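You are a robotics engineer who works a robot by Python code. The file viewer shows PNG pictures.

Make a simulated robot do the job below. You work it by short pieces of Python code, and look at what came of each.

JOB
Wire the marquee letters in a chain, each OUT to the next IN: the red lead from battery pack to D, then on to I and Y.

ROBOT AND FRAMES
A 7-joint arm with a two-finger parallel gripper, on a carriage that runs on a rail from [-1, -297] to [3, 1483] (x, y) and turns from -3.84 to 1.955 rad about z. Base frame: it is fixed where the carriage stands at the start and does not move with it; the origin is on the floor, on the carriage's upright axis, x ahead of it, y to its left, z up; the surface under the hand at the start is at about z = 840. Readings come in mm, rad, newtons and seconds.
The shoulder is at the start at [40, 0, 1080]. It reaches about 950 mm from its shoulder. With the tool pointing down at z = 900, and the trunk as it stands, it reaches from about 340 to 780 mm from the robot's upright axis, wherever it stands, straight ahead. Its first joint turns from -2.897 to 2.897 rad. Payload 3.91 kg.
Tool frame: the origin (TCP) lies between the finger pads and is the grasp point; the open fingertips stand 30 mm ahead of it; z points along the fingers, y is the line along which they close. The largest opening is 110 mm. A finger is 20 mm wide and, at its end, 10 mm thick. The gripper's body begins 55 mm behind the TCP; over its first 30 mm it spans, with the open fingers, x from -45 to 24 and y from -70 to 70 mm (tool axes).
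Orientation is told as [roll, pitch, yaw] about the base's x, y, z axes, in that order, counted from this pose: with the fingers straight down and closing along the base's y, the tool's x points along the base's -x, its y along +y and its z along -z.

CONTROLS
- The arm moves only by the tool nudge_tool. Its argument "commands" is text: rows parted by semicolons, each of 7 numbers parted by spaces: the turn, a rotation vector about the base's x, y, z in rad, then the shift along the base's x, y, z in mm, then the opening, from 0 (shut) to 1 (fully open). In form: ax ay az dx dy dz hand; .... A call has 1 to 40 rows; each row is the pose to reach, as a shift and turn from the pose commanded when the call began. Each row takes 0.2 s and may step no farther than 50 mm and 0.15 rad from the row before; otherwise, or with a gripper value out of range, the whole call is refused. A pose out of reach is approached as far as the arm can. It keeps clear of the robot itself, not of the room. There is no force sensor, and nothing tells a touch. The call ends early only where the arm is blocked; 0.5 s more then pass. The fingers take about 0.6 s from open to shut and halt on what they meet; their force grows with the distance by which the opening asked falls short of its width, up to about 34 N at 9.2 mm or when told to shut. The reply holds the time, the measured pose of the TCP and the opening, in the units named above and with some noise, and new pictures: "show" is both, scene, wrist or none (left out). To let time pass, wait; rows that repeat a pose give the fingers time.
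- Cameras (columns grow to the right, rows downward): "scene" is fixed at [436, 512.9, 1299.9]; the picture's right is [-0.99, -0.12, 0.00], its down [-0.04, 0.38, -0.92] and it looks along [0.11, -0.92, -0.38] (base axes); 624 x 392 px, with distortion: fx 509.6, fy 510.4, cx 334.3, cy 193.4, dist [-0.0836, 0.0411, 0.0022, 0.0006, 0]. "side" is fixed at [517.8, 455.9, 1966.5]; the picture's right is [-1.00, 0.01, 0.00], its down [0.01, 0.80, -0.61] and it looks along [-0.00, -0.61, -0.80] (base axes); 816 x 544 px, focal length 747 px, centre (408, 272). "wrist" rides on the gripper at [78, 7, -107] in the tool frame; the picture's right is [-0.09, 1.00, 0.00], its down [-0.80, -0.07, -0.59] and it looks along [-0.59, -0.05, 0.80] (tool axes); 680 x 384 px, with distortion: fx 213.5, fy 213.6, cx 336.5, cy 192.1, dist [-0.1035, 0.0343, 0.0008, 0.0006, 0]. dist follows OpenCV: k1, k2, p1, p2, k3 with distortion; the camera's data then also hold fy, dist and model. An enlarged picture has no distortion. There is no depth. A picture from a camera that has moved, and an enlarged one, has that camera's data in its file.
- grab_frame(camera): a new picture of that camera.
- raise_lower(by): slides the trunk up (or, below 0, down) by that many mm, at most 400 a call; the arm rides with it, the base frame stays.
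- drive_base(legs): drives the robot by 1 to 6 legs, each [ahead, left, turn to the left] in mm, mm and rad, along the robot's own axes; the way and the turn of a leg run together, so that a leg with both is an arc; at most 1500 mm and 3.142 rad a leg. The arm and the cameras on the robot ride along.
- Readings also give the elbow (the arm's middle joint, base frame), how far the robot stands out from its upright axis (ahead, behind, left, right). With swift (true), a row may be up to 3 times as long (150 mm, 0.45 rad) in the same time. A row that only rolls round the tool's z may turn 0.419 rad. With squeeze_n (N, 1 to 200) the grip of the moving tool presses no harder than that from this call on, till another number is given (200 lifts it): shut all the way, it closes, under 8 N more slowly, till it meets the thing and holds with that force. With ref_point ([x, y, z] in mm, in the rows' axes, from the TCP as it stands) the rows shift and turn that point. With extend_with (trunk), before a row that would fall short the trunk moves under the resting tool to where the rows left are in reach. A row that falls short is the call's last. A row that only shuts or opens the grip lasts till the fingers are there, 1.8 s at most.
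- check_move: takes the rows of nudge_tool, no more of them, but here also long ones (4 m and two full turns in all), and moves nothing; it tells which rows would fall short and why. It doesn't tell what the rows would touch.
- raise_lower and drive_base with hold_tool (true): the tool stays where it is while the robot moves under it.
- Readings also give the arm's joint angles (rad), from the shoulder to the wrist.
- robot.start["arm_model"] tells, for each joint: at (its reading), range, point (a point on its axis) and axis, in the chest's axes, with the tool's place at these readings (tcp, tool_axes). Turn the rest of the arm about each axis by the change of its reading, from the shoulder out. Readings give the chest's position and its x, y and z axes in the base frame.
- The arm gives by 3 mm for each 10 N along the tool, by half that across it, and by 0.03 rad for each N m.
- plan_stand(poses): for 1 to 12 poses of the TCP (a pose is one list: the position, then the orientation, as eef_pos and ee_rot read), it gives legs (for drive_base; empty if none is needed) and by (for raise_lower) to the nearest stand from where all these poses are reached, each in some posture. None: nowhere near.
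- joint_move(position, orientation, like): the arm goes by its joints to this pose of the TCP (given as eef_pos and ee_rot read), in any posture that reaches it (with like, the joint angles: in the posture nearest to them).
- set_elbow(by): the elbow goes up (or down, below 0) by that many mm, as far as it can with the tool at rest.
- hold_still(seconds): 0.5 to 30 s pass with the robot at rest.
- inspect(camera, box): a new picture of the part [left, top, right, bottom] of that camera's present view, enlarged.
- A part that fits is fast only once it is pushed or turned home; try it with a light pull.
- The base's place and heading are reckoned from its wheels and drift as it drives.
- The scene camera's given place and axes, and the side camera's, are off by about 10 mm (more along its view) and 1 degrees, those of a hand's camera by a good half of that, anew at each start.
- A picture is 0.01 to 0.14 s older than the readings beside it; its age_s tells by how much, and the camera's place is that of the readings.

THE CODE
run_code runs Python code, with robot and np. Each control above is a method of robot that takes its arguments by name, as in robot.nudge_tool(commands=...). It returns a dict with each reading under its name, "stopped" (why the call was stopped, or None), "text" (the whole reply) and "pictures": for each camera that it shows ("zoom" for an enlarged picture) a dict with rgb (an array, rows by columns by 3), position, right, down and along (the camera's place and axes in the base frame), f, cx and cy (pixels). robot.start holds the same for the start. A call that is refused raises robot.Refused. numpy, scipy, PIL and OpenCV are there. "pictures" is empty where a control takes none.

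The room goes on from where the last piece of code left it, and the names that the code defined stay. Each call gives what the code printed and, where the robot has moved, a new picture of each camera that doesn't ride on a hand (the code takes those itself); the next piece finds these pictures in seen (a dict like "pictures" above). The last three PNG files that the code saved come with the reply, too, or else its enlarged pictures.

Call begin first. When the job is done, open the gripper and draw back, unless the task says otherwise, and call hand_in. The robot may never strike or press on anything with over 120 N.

Request:
begin()

```text
The code runs in /workdir/runs/start0.
time_s: 0.0
eef_pos: [260.9, -416.7, 1197.2]
ee_rot: [-0.002, 0.0, 0.0]
gripper_width: 109.9
joint angles: [1.609, 0.237, 0.635, 1.593, -0.143, 1.358, -0.956]
elbow: [57.1, -115.8, 1443.5]
trunk travel left (down, up): [-525.0, 65.0]
robot x, y, heading: [-3.2, -0.5, -0.002]
stands out: [315.0, 209.0, 1694.0, 507.0]
chest position: [0.8, 1.0, 1079.5]
chest axes: [[1.0, 0.0, 0.0], [0.0, 1.0, 0.0], [0.0, 0.0, 1.0]]
at 0 s; pictures: scene, side
```

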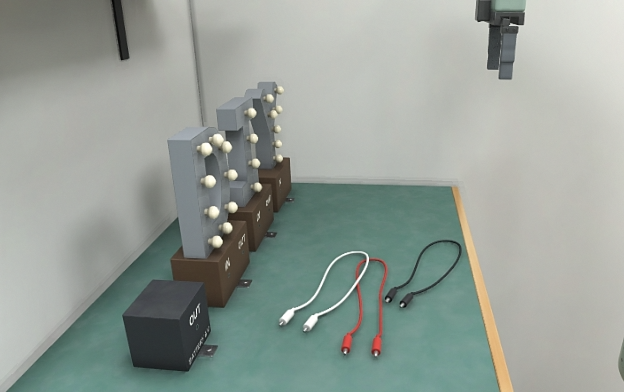

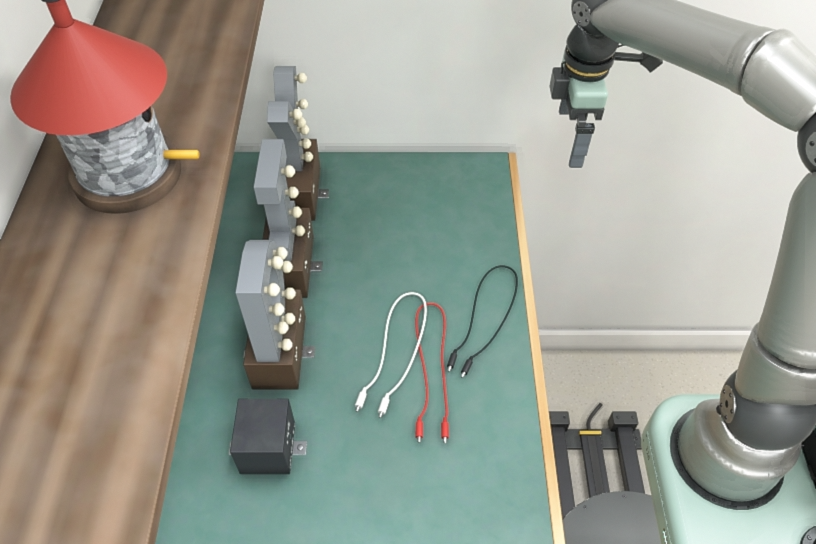

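```python
import json
from PIL import Image
s=robot.start
for k,v in s.items():
    if k=='pictures':
        for c,p in v.items():
            print(c,{kk:(vv if kk!='rgb' else vv.shape) for kk,vv in p.items()})
    else: print(k,v)
r=robot.inspect(camera='scene',box=[110,180,320,380]); Image.fromarray(r['pictures']['zoom']['rgb']).save('a.png')
r=robot.inspect(camera='side',box=[330,250,540,460]); Image.fromarray(r['pictures']['zoom']['rgb']).save('b.png')
r=robot.grab_frame(camera='wrist'); Image.fromarray(r['pictures']['wrist']['rgb']).save('c.png')
print({kk:(vv if kk!='rgb' else vv.shape) for kk,vv in r['pictures']['wrist'].items()})
```

```text
stopped None
text time_s: 0.0
eef_pos: [260.9, -416.7, 1197.2]
ee_rot: [-0.002, 0.0, 0.0]
gripper_width: 109.9
joint angles: [1.609, 0.237, 0.635, 1.593, -0.143, 1.358, -0.956]
elbow: [57.1, -115.8, 1443.5]
trunk travel left (down, up): [-525.0, 65.0]
robot x, y, heading: [-3.2, -0.5, -0.002]
stands out: [315.0, 209.0, 1694.0, 507.0]
chest position: [0.8, 1.0, 1079.5]
chest axes: [[1.0, 0.0, 0.0], [0.0, 1.0, 0.0], [0.0, 0.0, 1.0]]
time_s 0.0
eef_pos [260.9, -416.7, 1197.2]
ee_rot [-0.002, 0.0, 0.0]
gripper_width 109.9
joint angles [1.609, 0.237, 0.635, 1.593, -0.143, 1.358, -0.956]
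elbow [57.1, -115.8, 1443.5]
trunk travel left (down, up) [-525.0, 65.0]
robot x, y, heading [-3.2, -0.5, -0.002]
stands out [315.0, 209.0, 1694.0, 507.0]
chest position [0.8, 1.0, 1079.5]
chest axes [[1.0, 0.0, 0.0], [0.0, 1.0, 0.0], [0.0, 0.0, 1.0]]
scene {'position': array([ 436. ,  512.9, 1299.9]), 'right': array([-0.9931, -0.1174,  0.    ]), 'down': array([-0.0449,  0.3792, -0.9242]), 'along': array([ 0.1085, -0.9178, -0.3819]), 'f': 509.6, 'cx': 334.3, 'cy': 193.4, 'fy': 510.4, 'dist': array([-0.0836,  0.0411,  0.0022,  0.0006,  0.    ]), 'model': 'radial', 'age_s': 0.098, 'rgb': (392, 624, 3)}
wrist {'position': array([ 184.6, -410.3, 1304.1]), 'right': array([ 8.790e-02,  9.962e-01, -6.000e-04]), 'down': array([ 0.8003, -0.0703,  0.5954]), 'along': array([ 0.5931, -0.0528, -0.8034]), 'f': 213.5, 'cx': 336.5, 'cy': 192.1, 'fy': 213.6, 'dist': array([-0.1035,  0.0343,  0.0008,  0.0006,  0.    ]), 'model': 'radial', 'age_s': 0.084, 'rgb': (384, 680, 3)}
side {'position': array([ 517.8,  455.9, 1966.5]), 'right': array([-1.    ,  0.0074,  0.    ]), 'down': array([ 0.0059,  0.7959, -0.6054]), 'along': array([-0.0045, -0.6054, -0.7959]), 'f': 747.3, 'cx': 408.0, 'cy': 272.0, 'age_s': 0.1, 'rgb': (544, 816, 3)}
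arm_model {'at': [1.60919, 0.23667, 0.63547, 1.59349, -0.14277, 1.35804, -0.95627], 'range': [[-2.86234, 2.86234], [-1.46608, 2.05949], [-2.56563, 2.56563], [0.03491, 2.56563], [-2.86234, 2.86234], [-2.00713, 2.00713], [-3.00197, 3.00197]], 'point': [[40.0, 0.0, -160.0], [40.0, 0.0, 0.0], [39.0, -26.7, 110.8], [57.9, -119.5, 362.3], [122.9, -221.0, 374.6], [260.7, -416.6, 323.0], [260.8, -416.7, 253.0]], 'axis': [[0.0, 0.0, -1.0], [0.9993, -0.0384, 0.0], [-0.009, -0.2343, 0.9721], [0.8263, 0.5457, 0.1392], [0.5632, -0.799, -0.2107], [0.8174, 0.5761, 0.0001], [0.0004, -0.0003, -1.0]], 'slides': [False, False, False, False, False, False, False], 'tcp': [260.8, -416.7, 118.0], 'tool_axes': [[-1.0, 0.0006, -0.0004], [0.0006, 1.0, -0.0003], [0.0004, -0.0003, -1.0]]}
{'position': array([ 184.6, -410.3, 1304.1]), 'right': array([ 8.790e-02,  9.962e-01, -6.000e-04]), 'down': array([ 0.8003, -0.0703,  0.5954]), 'along': array([ 0.5931, -0.0528, -0.8034]), 'f': 213.5, 'cx': 336.5, 'cy': 192.1, 'fy': 213.6, 'dist': array([-0.1035,  0.0343,  0.0008,  0.0006,  0.    ]), 'model': 'radial', 'age_s': 0.084, 'rgb': (384, 680, 3)}
at 0 s; pictures: a.png, b.png, c.png
```

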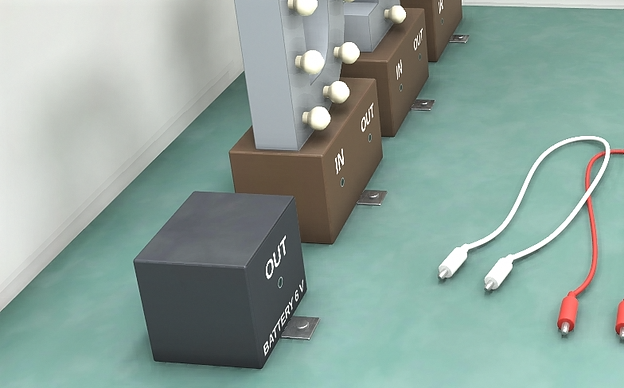

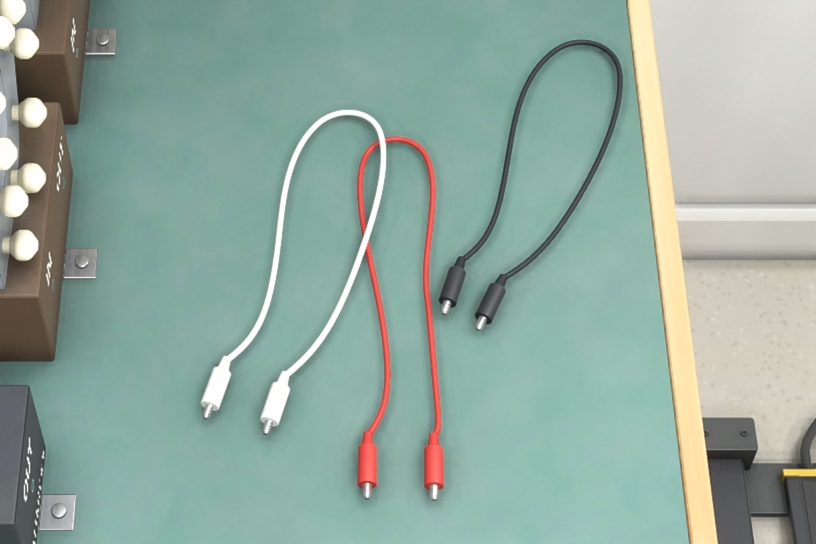

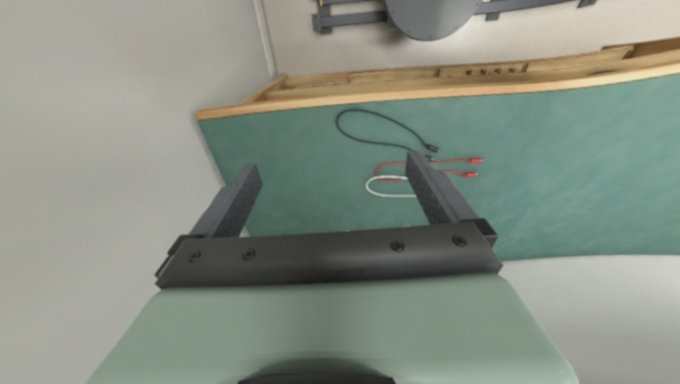

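```python
import cv2
from scipy.spatial.transform import Rotation as Rot
np.set_printoptions(precision=2,suppress=True,linewidth=150)
def ray(p,u,v):
    fy=p.get('fy',p['f'])
    if p.get('dist') is not None:
        K=np.array([[p['f'],0,p['cx']],[0,fy,p['cy']],[0,0,1.]])
        xy=cv2.undistortPointsIter(np.array([[[u,v]]],float),K,np.array(p['dist'],float),None,None,(3,100,1e-9))[0,0]
    else: xy=[(u-p['cx'])/p['f'],(v-p['cy'])/fy]
    d=xy[0]*np.array(p['right'])+xy[1]*np.array(p['down'])+np.array(p['along'])
    return np.array(p['position'],float),d/np.linalg.norm(d)
def onpl(p,u,v,val,ax=2):
    o,d=ray(p,u,v); return o+d*(val-o[ax])/d[ax]
def proj(p,X):
    X=np.array(X,float)-p['position']; x=X@p['right']/(X@p['along']); y=X@p['down']/(X@p['along'])
    if p.get('dist') is not None:
        k1,k2,p1,p2,k3=p['dist']; r2=x*x+y*y; g=1+k1*r2+k2*r2*r2+k3*r2**3
        x,y=x*g+2*p1*x*y+p2*(r2+2*x*x), y*g+p1*(r2+2*y*y)+2*p2*x*y
    return np.array([p['cx']+p['f']*x,p['cy']+p.get('fy',p['f'])*y])
def tri(rays):
    A=np.zeros((3,3));b=np.zeros(3)
    for o,d in rays:
        M=np.eye(3)-np.outer(d,d);A+=M;b+=M@o
    X=np.linalg.solve(A,b)
    return X,np.array([np.linalg.norm(np.cross(X-o,d)) for o,d in rays])
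def save(p,n): Image.fromarray(p['rgb']).save(n)
def zoom(cam,box,n=None):
    p=robot.inspect(camera=cam,box=[int(b) for b in box])['pictures']['zoom']
    if n: save(p,n)
    return p
z1=zoom('scene',[170,270,270,370],'a.png')
z2=zoom('scene',[205,215,305,300],'b.png')
z3=zoom('scene',[235,160,335,240],'c.png')
print({kk:(vv if kk!='rgb' else vv.shape) for kk,vv in z1.items()})
S=robot.start['pictures']['side'];C=robot.start['pictures']['scene']
for n,a,b in [('redL tip',(420,442),(345,353)),('redR',(445,442),(376,357)),('whL',(358,410),(281,324)),('whR',(381,416),(306,330)),('blL',(450,370),(387,301)),('blR',(464,376),(402,306)),('screw bat',(301,448),(210,350)),('screwD',(309,352),(246,282)),('screwI',(317,266),(271,234)),('screwY',(324,193),(291,199)),('corner',(513,153),(455,186))]:
    print(n,tri([ray(S,*a),ray(C,*b)]),onpl(S,*a,845),onpl(C,*b,845))
```

```text
{'position': array([ 436. ,  512.9, 1299.9]), 'right': array([-0.99, -0.12,  0.  ]), 'down': array([-0.04,  0.38, -0.92]), 'along': array([ 0.11, -0.92, -0.38]), 'f': 1935.2, 'cx': 751.5, 'cy': -291.2, 'age_s': 0.098, 'rgb': (388, 624, 3)}
redL tip (array([491.75, -70.23, 809.71]), array([2.29, 2.29])) [494.72 -53.7  845.  ] [485.68 -28.86 845.  ]
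redR (array([448.57, -72.07, 805.1 ]), array([3.72, 3.72])) [454.53 -53.4  845.  ] [444.18 -25.65 845.  ]
whL (array([ 597.88, -131.54,  805.44]), array([1.21, 1.21])) [ 596.25 -111.12  845.  ] [583.91 -80.44 845.  ]
whR (array([ 557.16, -119.76,  806.48]), array([2.39, 2.39])) [558.07 -99.96 845.  ] [545.63 -71.18 845.  ]
blL (array([ 435.66, -204.91,  811.8 ]), array([3.08, 3.08])) [ 441.01 -185.53  845.  ] [ 432.83 -156.73  845.  ]
blR (array([ 411.28, -192.16,  812.64]), array([3.44, 3.44])) [ 417.63 -173.66  845.  ] [ 409.71 -145.96  845.  ]
screw bat (array([691.66, -66.18, 797.87]), array([0.64, 0.64])) [685.19 -44.83 845.  ] [667.17 -12.12 845.  ]
screwD (array([ 689.94, -251.35,  800.05]), array([2.34, 2.34])) [ 685.38 -223.19  845.  ] [ 665.2  -183.64  845.  ]
screwI (array([ 689.72, -450.6 ,  796.83]), array([1.5, 1.5])) [ 684.   -412.75  845.  ] [ 664.2  -358.97  845.  ]
screwY (array([ 686.76, -650.43,  794.64]), array([2.95, 2.95])) [ 682.19 -601.96  845.  ] [ 659.31 -535.68  845.  ]
corner (array([ 271.5 , -754.09,  808.96]), array([4.72, 4.72])) [ 283.81 -716.27  845.  ] [ 279.07 -662.    845.  ]
at 0 s; pictures: a.png, b.png, c.png
```

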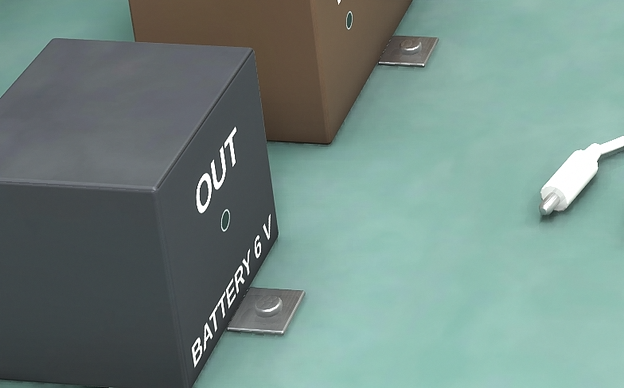

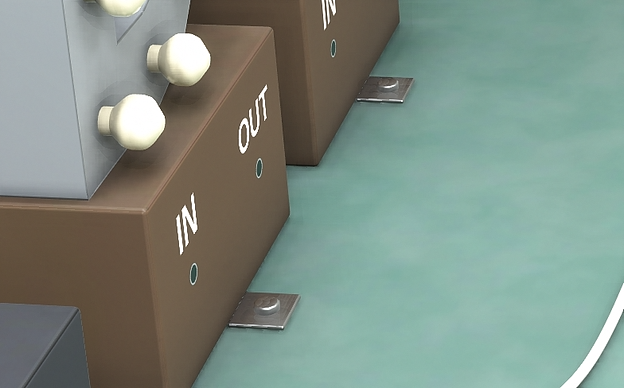

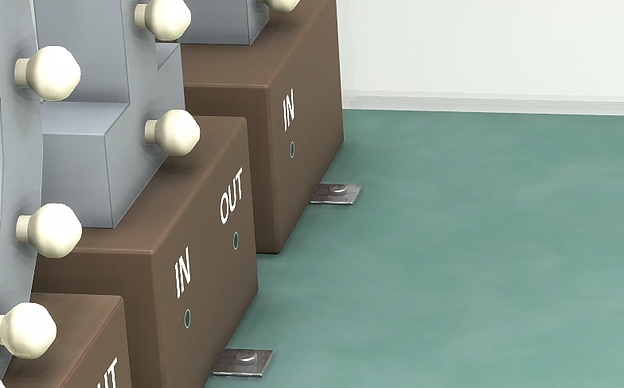

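```python
R0=np.diag([-1.,1,-1])
def Rof(e): return Rot.from_euler('xyz',e).as_matrix()@R0
def eof(R): return Rot.from_matrix(R@R0.T).as_euler('xyz')
def ori(yaw,tilt,roll=0): return Rof([np.radians(roll),-np.radians(tilt),np.radians(yaw)])
class St: pass
st=St(); st.p=np.array(s['eef_pos']); st.R=Rof(s['ee_rot']); st.g=1.0; st.last=s
def rows_to(wps,step=35,astep=0.11):
    rows=[];p0=st.p.copy();Ra=st.R.copy()
    for (p,R,g) in wps:
        p=np.array(p,float)
        rv=Rot.from_matrix(R@Ra.T).as_rotvec()
        n=max(1,int(np.ceil(np.linalg.norm(p-p0)/step)),int(np.ceil(np.linalg.norm(rv)/astep)))
        for i in range(1,n+1):
            t=i/n
            Ri=Rot.from_rotvec(rv*t).as_matrix()@Ra
            rows.append((p0+(p-p0)*t,Ri,g))
        p0=p;Ra=R
    return rows
def fmt(rows):
    return '; '.join(' '.join('%.5f'%x for x in list(Rot.from_matrix(R@st.R.T).as_rotvec())+list(p-st.p)+[g]) for p,R,g in rows)
def rep(r):
    print('t',r['time_s'],'pos',r['eef_pos'],'rot',r['ee_rot'],'w',r['gripper_width'],'err',np.array(r['eef_pos'])-st.p,'stopped',r['stopped'])
def path(wps,step=35,astep=0.11,quiet=False,**kw):
    rows=rows_to(wps,step,astep)
    while rows:
        ch,rows=rows[:40],rows[40:]
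        r=robot.nudge_tool(commands=fmt(ch),**kw)
        st.p,st.R,st.g=ch[-1][0].copy(),ch[-1][1].copy(),ch[-1][2]; st.last=r
        if r['stopped'] or np.linalg.norm(np.array(r['eef_pos'])-st.p)>12:
            print('!!',r['text']); raise RuntimeError('stopped')
    if not quiet: rep(r)
    return r
def move(p=None,R=None,g=None,**kw):
    return path([(st.p if p is None else p,st.R if R is None else R,st.g if g is None else g)],**kw)
def check(wps):
    r=robot.check_move(commands=fmt([(np.array(p,float),R,1) for p,R in wps])); print(r['text'])
views=[]
def snap(n=None,cam='wrist'):
    r=robot.grab_frame(camera=cam); p=r['pictures'][cam]
    p['tp']=np.array(r.get('eef_pos',st.last['eef_pos'])); p['tR']=Rof(r.get('ee_rot',st.last['ee_rot']))
    if n: save(p,n)
    return p
print(robot.grab_frame(camera='wrist')['text'])
check([([450,-250,1100],ori(0,0)),([500,-250,1000],ori(0,30)),([480,-90,950],ori(90,30)),([480,-90,860],ori(90,30)),([480,-90,950],ori(90,30)),([660,-45,900],ori(0,30)),([660,-390,900],ori(0,30)),([660,-590,900],ori(0,30))])
r=move([450,-250,1100],ori(0,10)); print(r['text'])
w=snap('a.png')
print(w['tR'].T@(w['position']-w['tp']), w['tR'].T@w['right'],w['tR'].T@w['down'],w['tR'].T@w['along'])
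```

```text
taken
would fall short: row 8 (row 8: the arm is stretched; short by 53.0 mm and 0.0 rad; no clear posture reaches the last pose from here; with extend_with the robot looks for a place from which the rows are in reach)
t 2.0 pos [449.6, -250.2, 1100.2] rot [0.004, -0.175, -0.005] w 109.9 err [-0.4 -0.2  0.2] stopped None
time_s: 2.0
eef_pos: [449.6, -250.2, 1100.2]
ee_rot: [0.004, -0.175, -0.005]
gripper_width: 109.9
joint angles: [1.243, 0.279, 0.768, 1.862, -0.133, 0.927, -0.431]
elbow: [108.3, -116.0, 1439.2]
joints allow a turn about the tool's z of: [3.665, -3.316]
trunk travel left (down, up): [-525.0, 65.0]
robot x, y, heading: [-3.2, -0.5, -0.002]
stands out: [484.0, 209.0, 1694.0, 507.0]
chest position: [0.5, 1.0, 1079.4]
chest axes: [[1.0, 0.0, 0.0003], [0.0, 1.0, 0.0], [-0.0003, 0.0, 1.0]]
[  76.53    6.56 -107.24] [-0.09  1.    0.  ] [-0.8  -0.07 -0.59] [-0.59 -0.05  0.8 ]
at 2 s; pictures: scene, side, a.png
```

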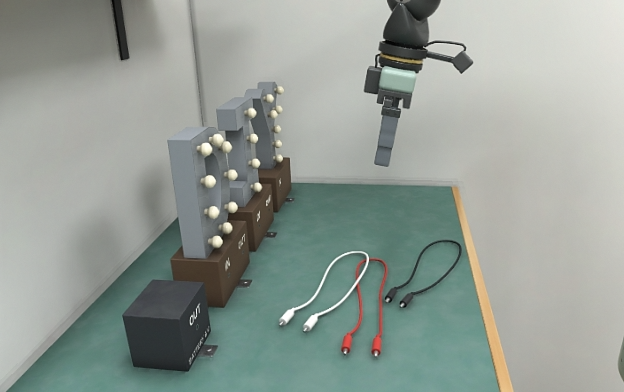

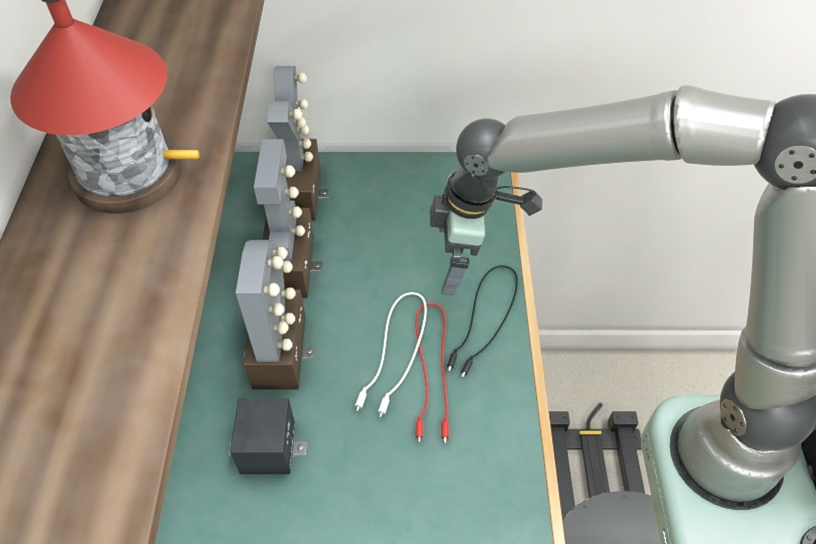

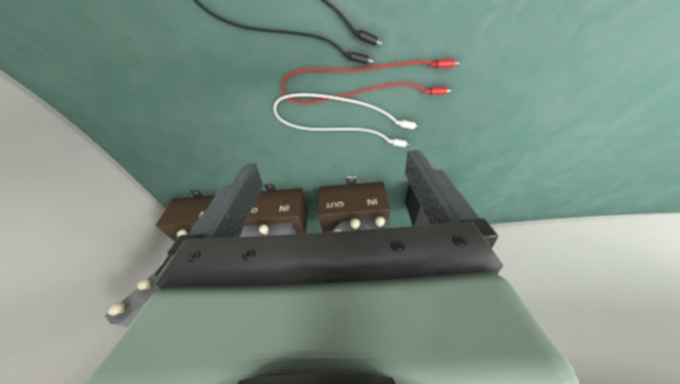

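```python
print(robot.grab_frame(camera='wrist').keys())
for i in range(4):
    r=robot.hold_still(seconds=0.5); p=robot.grab_frame(camera='wrist')['pictures']['wrist']
    print(r['eef_pos'],r['ee_rot'],r['joint angles'],p['position'],p['along']*1000,p['right']*1000)
w0=w
for n,a in [('redL',(450,90.5)),('redR',(459,63)),('whL',(408,144)),('whR',(417,126)),('blL',(373,60)),('blR',(381,43)),('screwD',(351,179)),('screwI',(270,187))]:
    print(n,onpl(w,*a,845),onpl(w,*a,810))
r=move([520,-130,960],ori(0,25))
w=snap('a.png')
z=zoom('wrist',[240,60,560,240],'b.png')
print({kk:(vv if kk!='rgb' else vv.shape) for kk,vv in z.items()})
```

```text
dict_keys(['stopped', 'text', 'taken', 'pictures'])
[449.6, -250.6, 1100.3] [0.004, -0.177, -0.003] [1.244, 0.279, 0.77, 1.864, -0.131, 0.925, -0.436] [ 355.4 -244.1 1192.4] [ 723.7  -52.5 -688.2] [ 89.7 995.8  18.4]
[449.5, -250.7, 1100.4] [0.004, -0.177, -0.003] [1.244, 0.279, 0.77, 1.862, -0.131, 0.925, -0.436] [ 355.9 -243.6 1191.8] [ 723.4  -53.5 -688.4] [ 91.2 995.7  18.5]
[449.5, -250.7, 1100.4] [0.004, -0.177, -0.003] [1.244, 0.279, 0.77, 1.862, -0.131, 0.925, -0.436] [ 355.9 -243.6 1191.8] [ 723.4  -53.5 -688.4] [ 91.2 995.7  18.6]
[449.5, -250.7, 1100.4] [0.004, -0.177, -0.003] [1.244, 0.279, 0.77, 1.862, -0.131, 0.925, -0.436] [ 355.9 -243.6 1191.8] [ 723.4  -53.4 -688.4] [ 91.2 995.7  18.6]
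redL [499.29 -63.59 845.  ] [513.77 -45.46 810.  ]
redR [457.74 -60.71 845.  ] [468.03 -42.29 810.  ]
whL [ 599.71 -119.71  845.  ] [ 624.29 -107.24  810.  ]
whR [ 561.41 -108.42  845.  ] [582.14 -94.81 810.  ]
blL [ 445.08 -191.73  845.  ] [ 454.09 -186.51  810.  ]
blR [ 423.69 -180.86  845.  ] [ 430.55 -174.54  810.  ]
screwD [ 681.42 -234.64  845.  ] [ 714.24 -233.74  810.  ]
screwI [ 686.19 -421.68  845.  ] [ 719.49 -439.62  810.  ]
t 5.8 pos [520.3, -130.8, 959.6] rot [0.003, -0.434, -0.001] w 109.9 err [ 0.3 -0.8 -0.4] stopped None
{'position': array([ 404.3, -123.8, 1023.6]), 'right': array([0.08, 1.  , 0.04]), 'down': array([ 0.48, -0.07,  0.88]), 'along': array([ 0.88, -0.05, -0.48]), 'f': 422.1, 'cx': 202.1, 'cy': 283.0, 'age_s': 0.094, 'rgb': (385, 680, 3)}
at 6 s; pictures: scene, side, a.png, b.png
```

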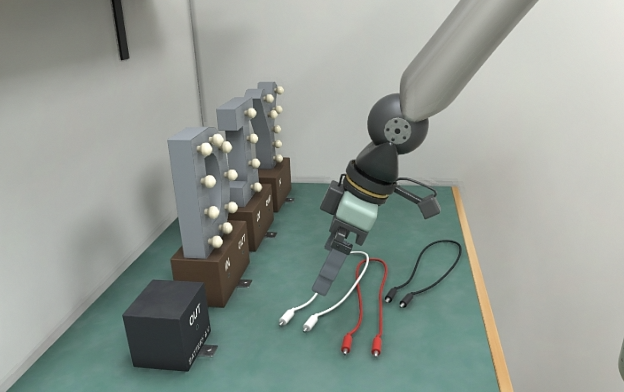

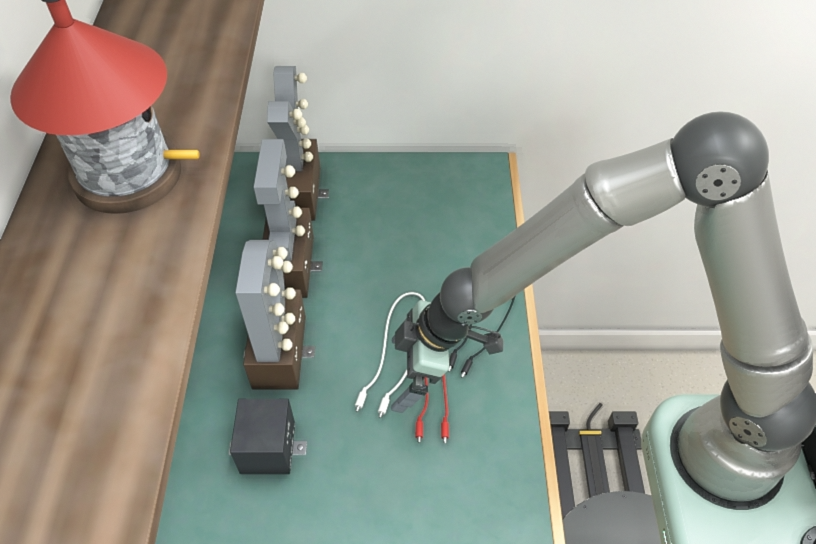

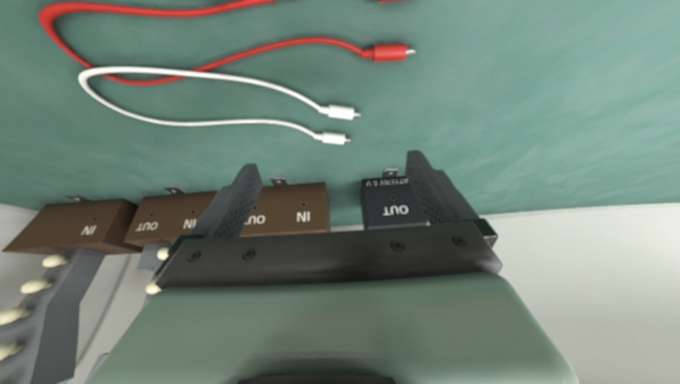

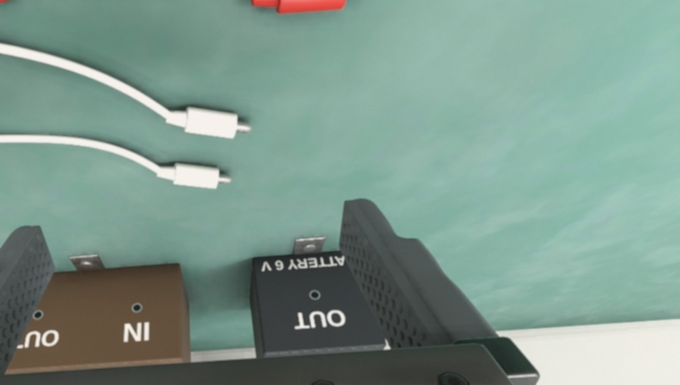

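```python
from PIL import ImageDraw
L={'B':(703,-52,878),'Di':(703,-195,878),'Do':(703,-277,878),'Ii':(703,-385,878),'Io':(703,-467,878),'Yi':(703,-575,878),
   'sB':(685,-52,845),'sD':(685,-234,845),'sI':(685,-422,845),'sY':(685,-610,845),
   'rL':(499,-63,846),'rR':(458,-60,846),'wL':(600,-119,846),'wR':(561,-108,846),'kL':(445,-191,846),'kR':(424,-181,846)}
L={k:np.array(v,float) for k,v in L.items()}
for k,a in [('B',(315,295)),('Di',(137,307)),('Do',(38,314)),('sB',(310,246)),('sD',(87,263))]: print(k,onpl(z,*a,703,0),onpl(z,*a,845))
def tile(cam,full,X,hw=None):
    H,W=full['rgb'].shape[:2]
    u,v=proj(full,X)
    if (np.array(X)-full['position'])@full['along']<=0 or not(5<u<W-5 and 5<v<H-5): return None
    bw,bh=W/6,H/6
    l=np.clip(u-bw/2,0,W-bw-1);t=np.clip(v-bh/2,0,H-bh-1)
    return zoom(cam,[l,t,l+bw,t+bh])
def crop(p,c,h=60,sc=2):
    im=Image.fromarray(p['rgb']); x0,y0=int(round(c[0]))-h,int(round(c[1]))-h
    return im.crop((x0,y0,x0+2*h,y0+2*h)).resize((2*h*sc,2*h*sc),Image.BICUBIC),x0,y0
def collect(cam='wrist',keys=None):
    if cam=='wrist': st.last=robot.hold_still(seconds=0.5)
    full=snap(cam=cam); V={'full':full,'tiles':{},'cam':cam,'r':st.last,'obs':{}}
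    for k in keys or L:
        t=tile(cam,full,L[k])
        if t is not None: V['tiles'][k]=t
    views.append(V); return V
def montage(V,n,h=60,sc=2,cols=5,pr=None):
    ks=list(V['tiles']); W=2*h*sc
    M=Image.new('RGB',(cols*W,((len(ks)+cols-1)//cols)*W)); V['lay']={}
    for i,k in enumerate(ks):
        t=V['tiles'][k]; c=proj(t if pr is None else pr(t,V),L[k]); im,x0,y0=crop(t,c,h,sc)
        d=ImageDraw.Draw(im); d.text((3,3),k,fill=(255,255,0)); d.rectangle([0,0,W-1,W-1],outline=(0,0,0))
        if k in V['obs']:
            u,v=V['obs'][k]; x=(u-x0+.5)*sc-.5;y=(v-y0+.5)*sc-.5; d.line([x-4,y,x+4,y],fill=(255,0,255)); d.line([x,y-4,x,y+4],fill=(255,0,255))
        ox,oy=(i%cols)*W,(i//cols)*W; M.paste(im,(ox,oy)); V['lay'][k]=(ox,oy,x0,y0,sc)
    M.save(n)
def click(V,d):
    for k,(x,y) in d.items():
        ox,oy,x0,y0,sc=V['lay'][k]; V['obs'][k]=np.array([x0+(x-ox+.5)/sc-.5,y0+(y-oy+.5)/sc-.5])
V=collect(); montage(V,'a.png'); save(V['tiles']['B'],'b.png'); print({kk:(vv if kk!='rgb' else vv.shape) for kk,vv in V['tiles']['B'].items()}, st.last['time_s'])
```

```text
B [703.   -53.4  877.56] [769.59 -37.71 845.  ]
Di [ 703.   -193.45  877.1 ] [ 768.46 -208.71  845.  ]
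Do [ 703.   -273.98  877.13] [ 768.53 -306.93  845.  ]
sB [703.   -49.96 832.19] [683.01 -54.9  845.  ]
sD [ 703.   -238.06  832.22] [ 683.06 -230.44  845.  ]
{'position': array([ 404.4, -124. , 1023.6]), 'right': array([0.08, 1.  , 0.04]), 'down': array([ 0.48, -0.07,  0.88]), 'along': array([ 0.88, -0.05, -0.48]), 'f': 1235.4, 'cx': -3.2, 'cy': 157.2, 'age_s': 0.104, 'rgb': (385, 680, 3)} 6.3
at 6 s; pictures: scene, side, a.png, b.png
```

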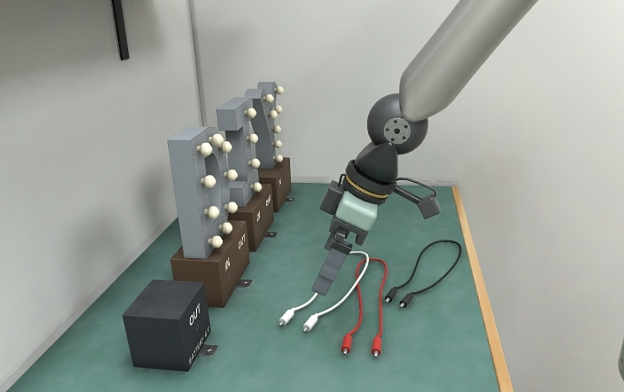

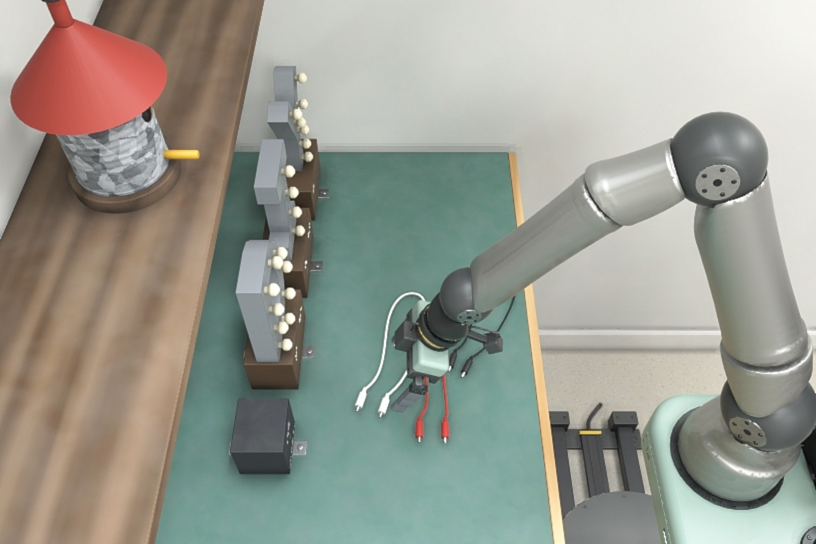

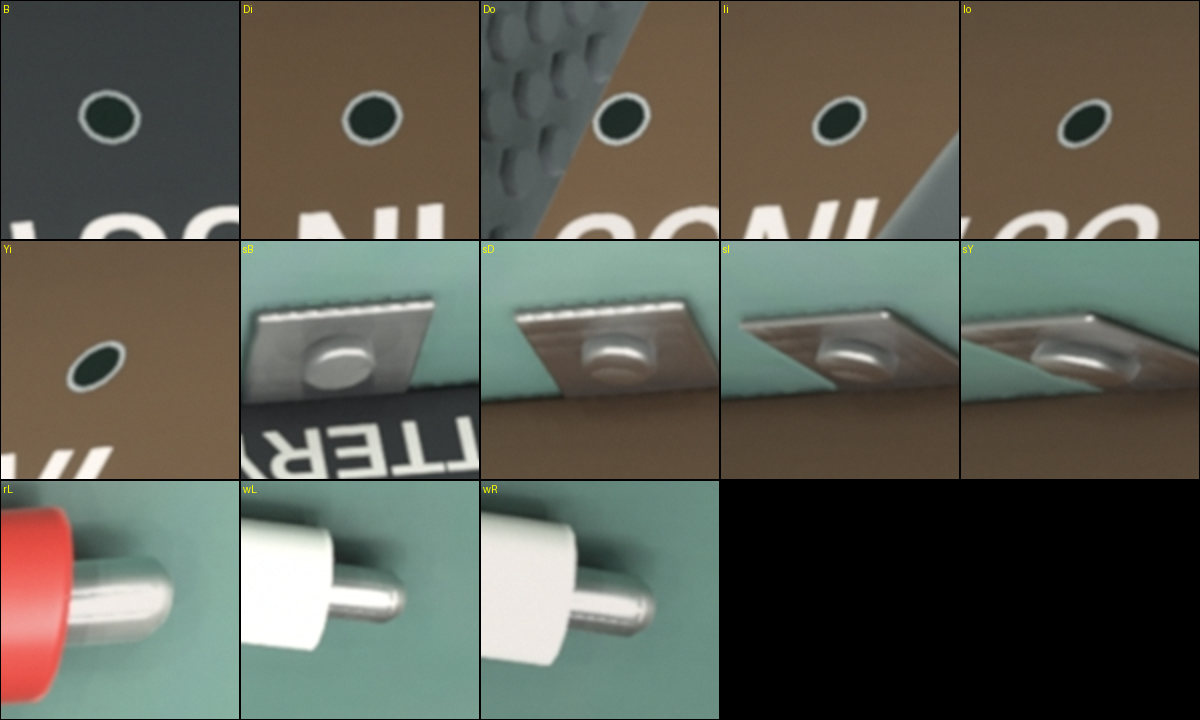

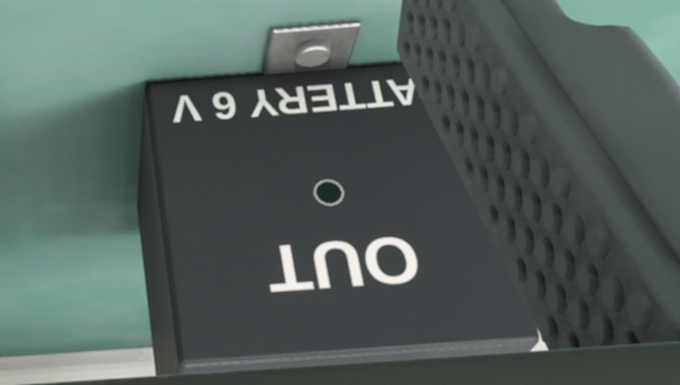

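```python
from scipy import ndimage as ndi
def findsock(t,c,rad=70):
    g=t['rgb'].astype(float).mean(2); best=None
    H,W=g.shape
    for th in (45,55,65,80,95,110,125,140):
        lab,n=ndi.label(g<th)
        for i,sl in enumerate(ndi.find_objects(lab)):
            if sl[0].start==0 or sl[1].start==0 or sl[0].stop==H or sl[1].stop==W: continue
            m=lab[sl]==i+1; a=m.sum()
            if a<25 or a>12000: continue
            yy,xx=np.nonzero(m); cx,cy=xx.mean()+sl[1].start,yy.mean()+sl[0].start
            if np.hypot(cx-c[0],cy-c[1])>rad: continue
            cov=np.cov(np.vstack([xx,yy])); ea=4*np.pi*np.sqrt(max(np.linalg.det(cov),1e-9))
            col=t['rgb'][sl][m].mean(0)
            if abs(a/ea-1)<0.03 and col[1]>col[0]+3 and col.mean()<75:
                if best is None or a>best[1]: best=(np.array([cx,cy]),a,np.sqrt(np.linalg.eigvalsh(cov))*4)
    return best
SK=['B','Di','Do','Ii','Io','Yi']
def autos(V):
    for k in SK:
        if k in V['tiles']:
            b=findsock(V['tiles'][k],proj(V['tiles'][k],L[k]),70 if V['cam']=='wrist' else 90)
            if b is not None: V['obs'][k]=b[0]
autos(V); click(V,{'sB':(339,367),'sD':(618,364),'sI':(856,364),'sY':(1088,365),'rL':(174,595),'wL':(405,600),'wR':(655,608)})
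print(V['obs'])
move([600,-150,915],ori(0,30)); V1=collect(); autos(V1); montage(V1,'a.png')
move([560,-350,940],ori(-10,35)); V2=collect(); autos(V2); montage(V2,'b.png')
move([560,-200,960],ori(45,25)); V3=collect(); autos(V3); montage(V3,'c.png')
```

```text
{'B': array([328.37, 192.11]), 'Di': array([352.71, 194.69]), 'Do': array([365.33, 190.03]), 'Ii': array([353.4 , 190.96]), 'Io': array([344.74, 192.37]), 'Yi': array([306.64, 199.83]), 'sB': array([324.25, 199.25]), 'sD': array([361.75, 201.75]), 'sI': array([359.75, 198.75]), 'sY': array([315.75, 197.25]), 'rL': array([361.75, 196.25]), 'wL': array([364.25, 198.75]), 'wR': array([367.25, 203.75])}
t 7.4 pos [599.4, -148.1, 914.6] rot [0.003, -0.519, 0.001] w 109.9 err [-0.6  1.9 -0.4] stopped None
t 9.5 pos [560.0, -350.9, 941.4] rot [0.006, -0.613, -0.178] w 109.9 err [ 0.  -0.9  1.4] stopped None
t 12.1 pos [560.1, -199.1, 960.4] rot [-0.003, -0.437, 0.786] w 109.9 err [0.1 0.9 0.4] stopped None
at 13 s; pictures: scene, side, a.png, b.png, c.png
```

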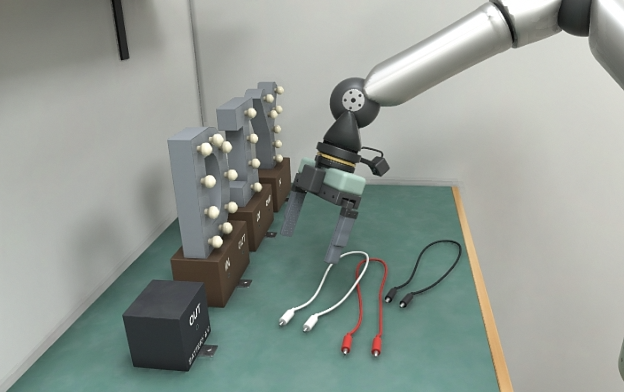

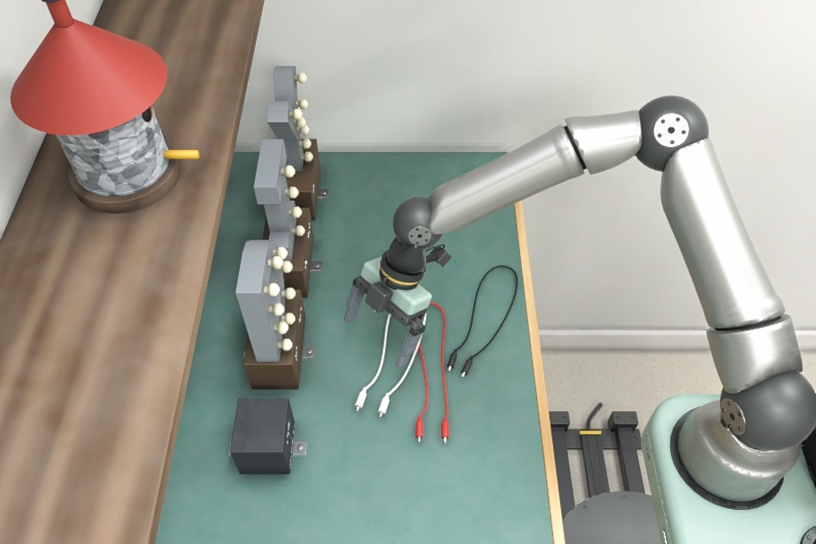

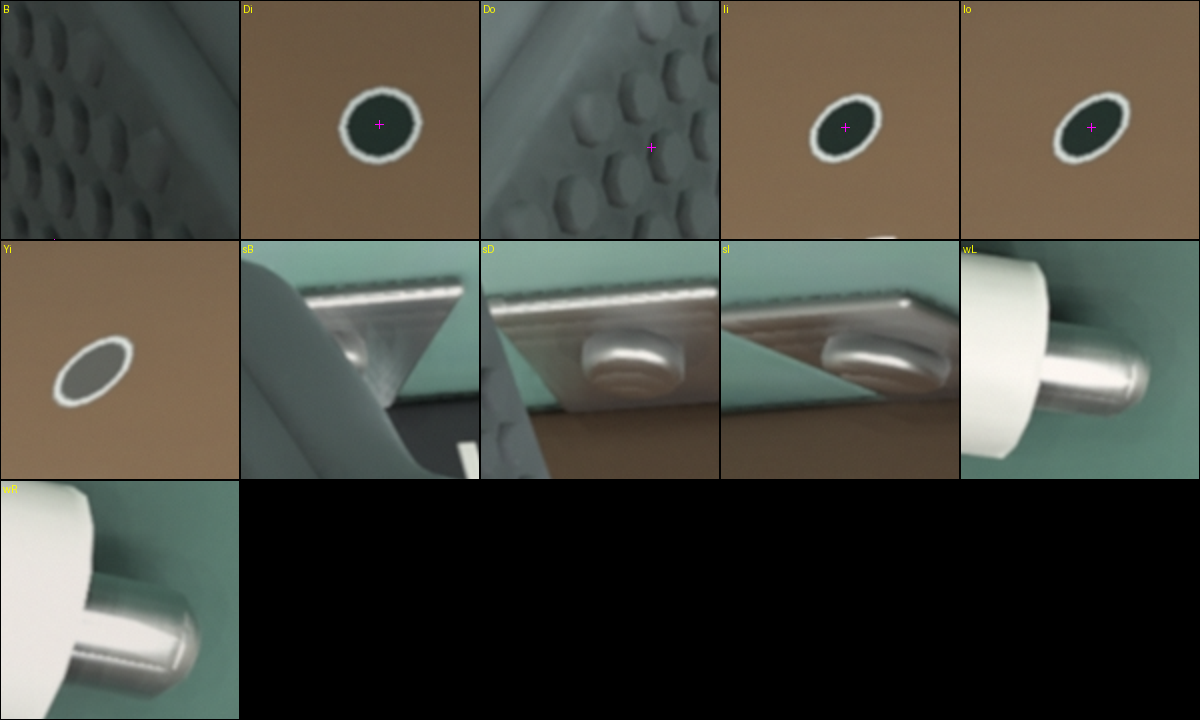

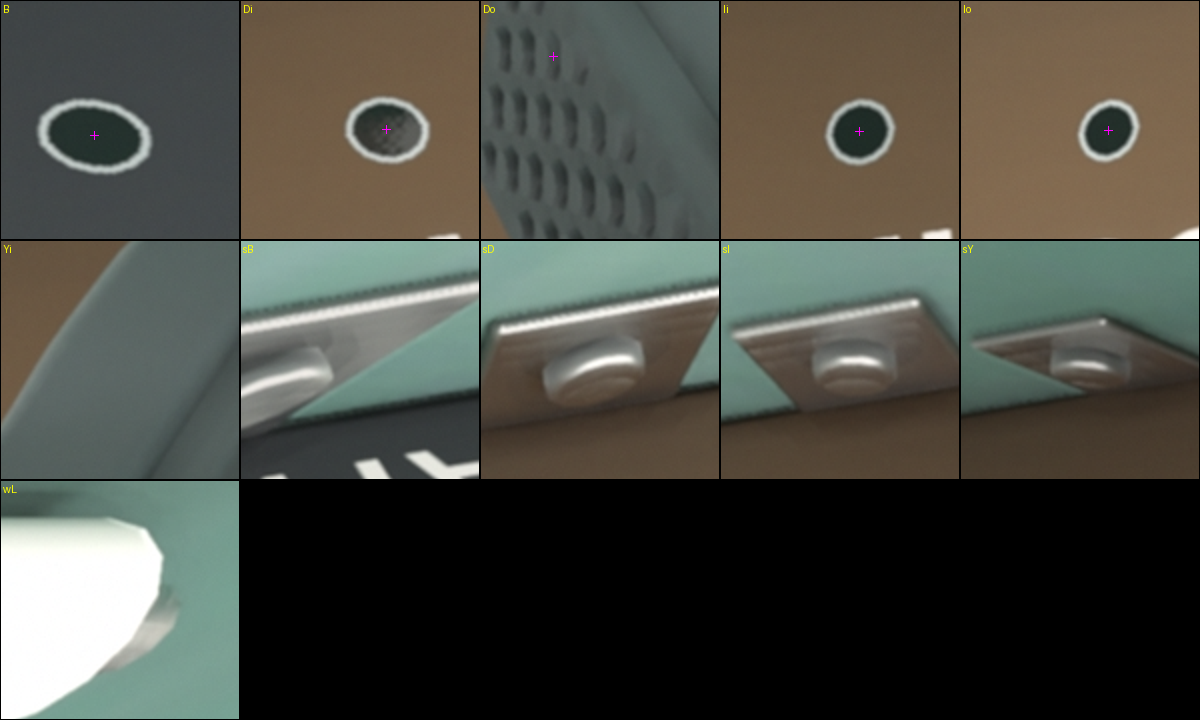

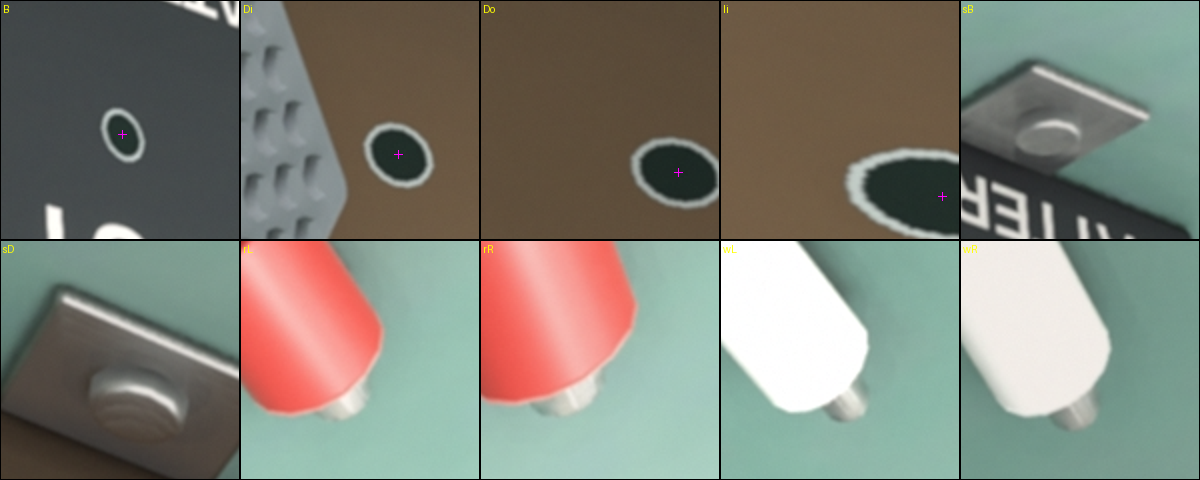

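```python
V1['obs'].pop('B',None);V1['obs'].pop('Do',None);V2['obs'].pop('Do',None);V2['obs'].pop('Yi',None)
click(V1,{'Yi':(93,371),'sD':(633,372),'wL':(1149,374),'wR':(200,643)})
click(V2,{'sD':(596,378),'sI':(854,375),'sY':(1090,375),'Di':(387,130)})
click(V3,{'sB':(1050,139),'sD':(137,414)})
move([520,-90,940],ori(70,10)); V4=collect(); autos(V4); montage(V4,'a.png')
move([560,-80,1000],ori(-40,15)); V5=collect(); autos(V5); montage(V5,'b.png')
move([440,-130,1010],ori(0,10)); V6=collect(); autos(V6); montage(V6,'c.png')
```

```text
t 14.1 pos [518.7, -90.6, 941.0] rot [-0.005, -0.176, 1.221] w 109.9 err [-1.3 -0.6  1. ] stopped None
t 18.5 pos [558.1, -80.4, 1000.1] rot [0.001, -0.26, -0.698] w 109.9 err [-1.9 -0.4  0.1] stopped None
t 20.8 pos [440.3, -129.9, 1010.7] rot [0.002, -0.175, 0.007] w 109.9 err [0.3 0.1 0.7] stopped None
at 21 s; pictures: scene, side, a.png, b.png, c.png
```

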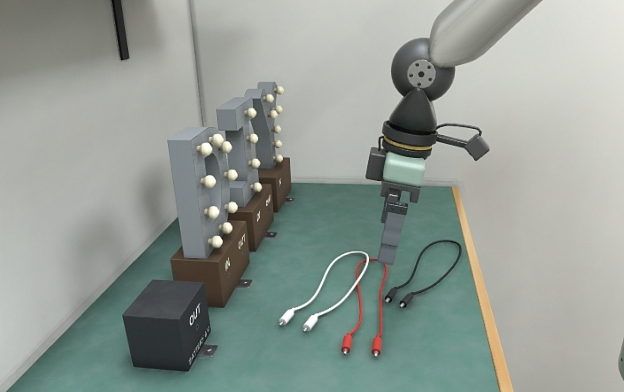

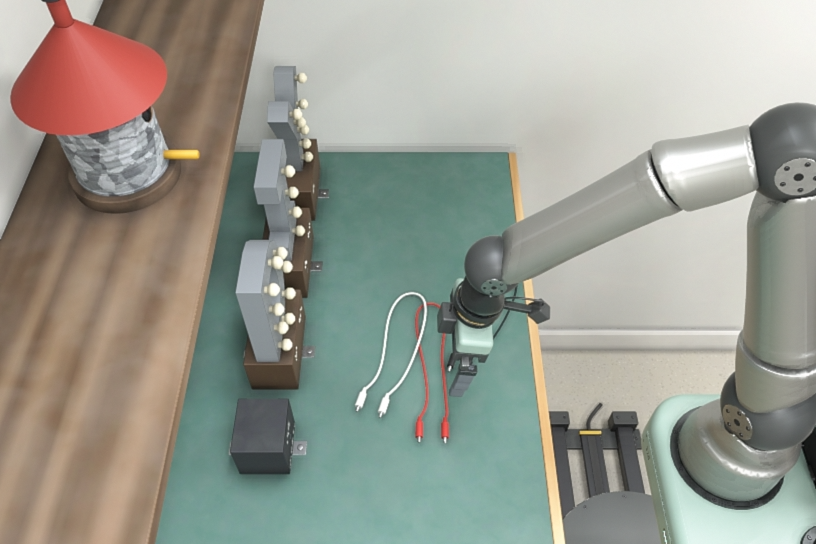

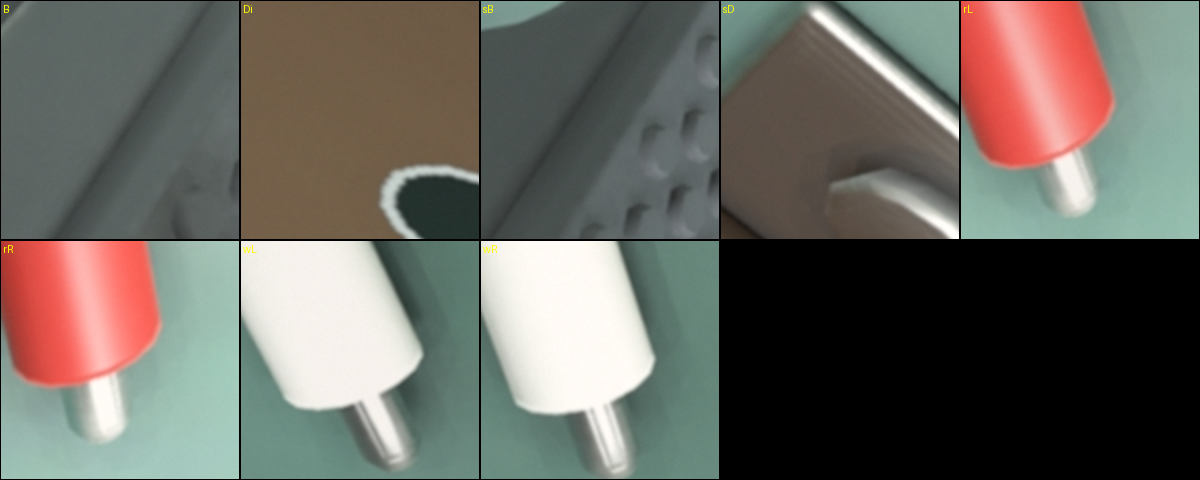

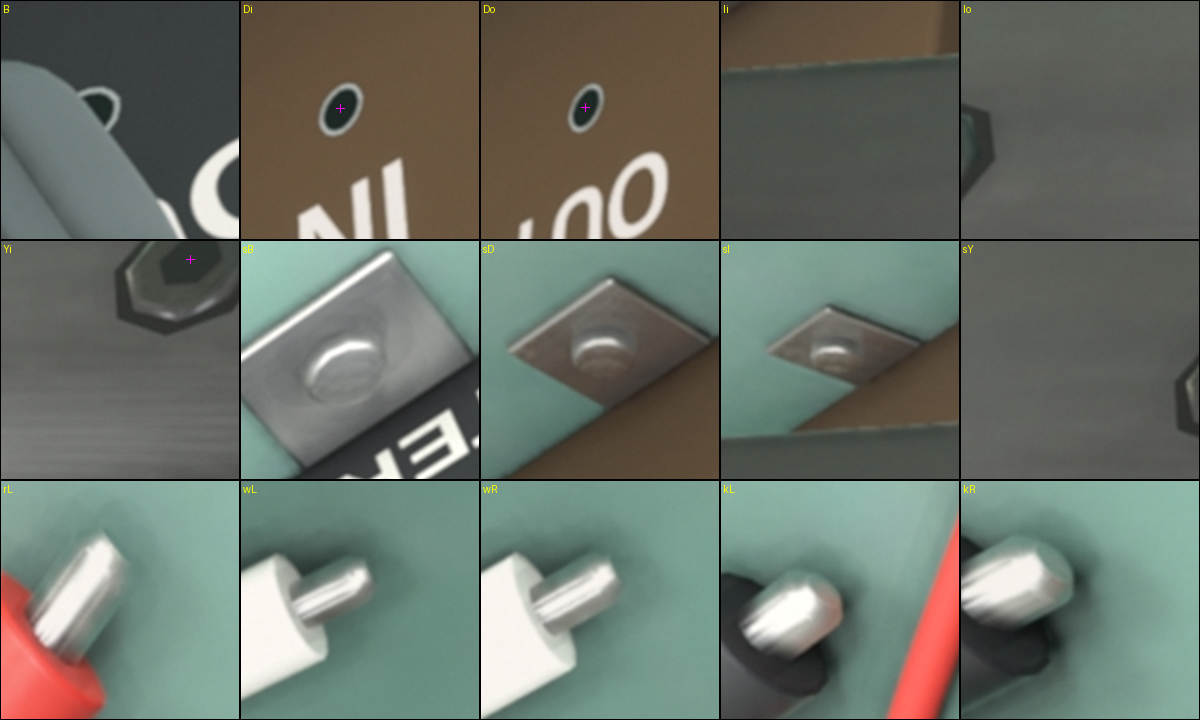

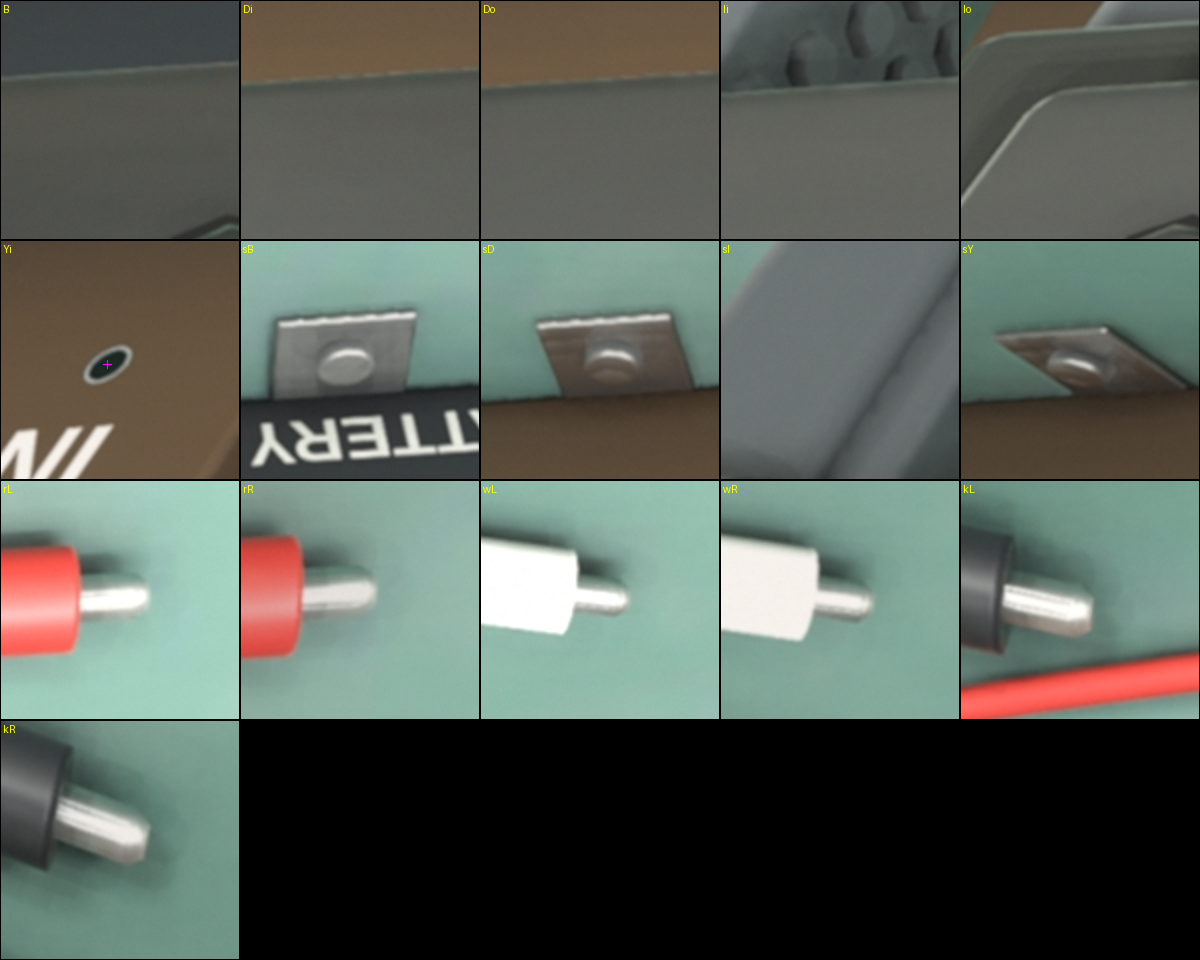

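```python
V0=views[0]
click(V0,{'rL':(132,599),'wL':(377,596),'wR':(622,604)})
click(V1,{'wL':(1103,371),'wR':(143,640)})
click(V3,{'wL':(845,400),'wR':(1074,408),'rL':(340,393)})
click(V4,{'rL':(1068,188),'rR':(98,413),'wL':(386,443),'wR':(607,452)})
V5['obs'].pop('Yi',None)
click(V5,{'rL':(97,567),'wL':(346,583),'wR':(592,582),'kL':(803,611),'kR':(1030,581),'sB':(345,375),'sD':(603,359),'sI':(835,360)})
click(V6,{'rL':(125,596),'rR':(349,591),'wL':(610,598),'wR':(852,602),'kL':(1066,610),'kR':(120,833),'sB':(346,367),'sD':(612,365),'sY':(1077,370)})
print([list(v['obs']) for v in views])
move([380,-330,1100],ori(0,10))
VC=collect('scene'); autos(VC); montage(VC,'a.png',h=120,sc=1)
VS=collect('side'); montage(VS,'b.png',h=120,sc=1)
```

```text
[['B', 'Di', 'Do', 'Ii', 'Io', 'Yi', 'sB', 'sD', 'sI', 'sY', 'rL', 'wL', 'wR'], ['Di', 'Ii', 'Io', 'Yi', 'sD', 'wL', 'wR'], ['B', 'Di', 'Ii', 'Io', 'sD', 'sI', 'sY'], ['B', 'Di', 'Do', 'Ii', 'sB', 'sD', 'wL', 'wR', 'rL'], ['rL', 'rR', 'wL', 'wR'], ['Di', 'Do', 'rL', 'wL', 'wR', 'kL', 'kR', 'sB', 'sD', 'sI'], ['Yi', 'rL', 'rR', 'wL', 'wR', 'kL', 'kR', 'sB', 'sD', 'sY']]
t 23.1 pos [377.6, -330.9, 1100.3] rot [0.002, -0.174, 0.004] w 109.9 err [-2.4 -0.9  0.3] stopped None
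at 23 s; pictures: scene, side, a.png, b.png
```

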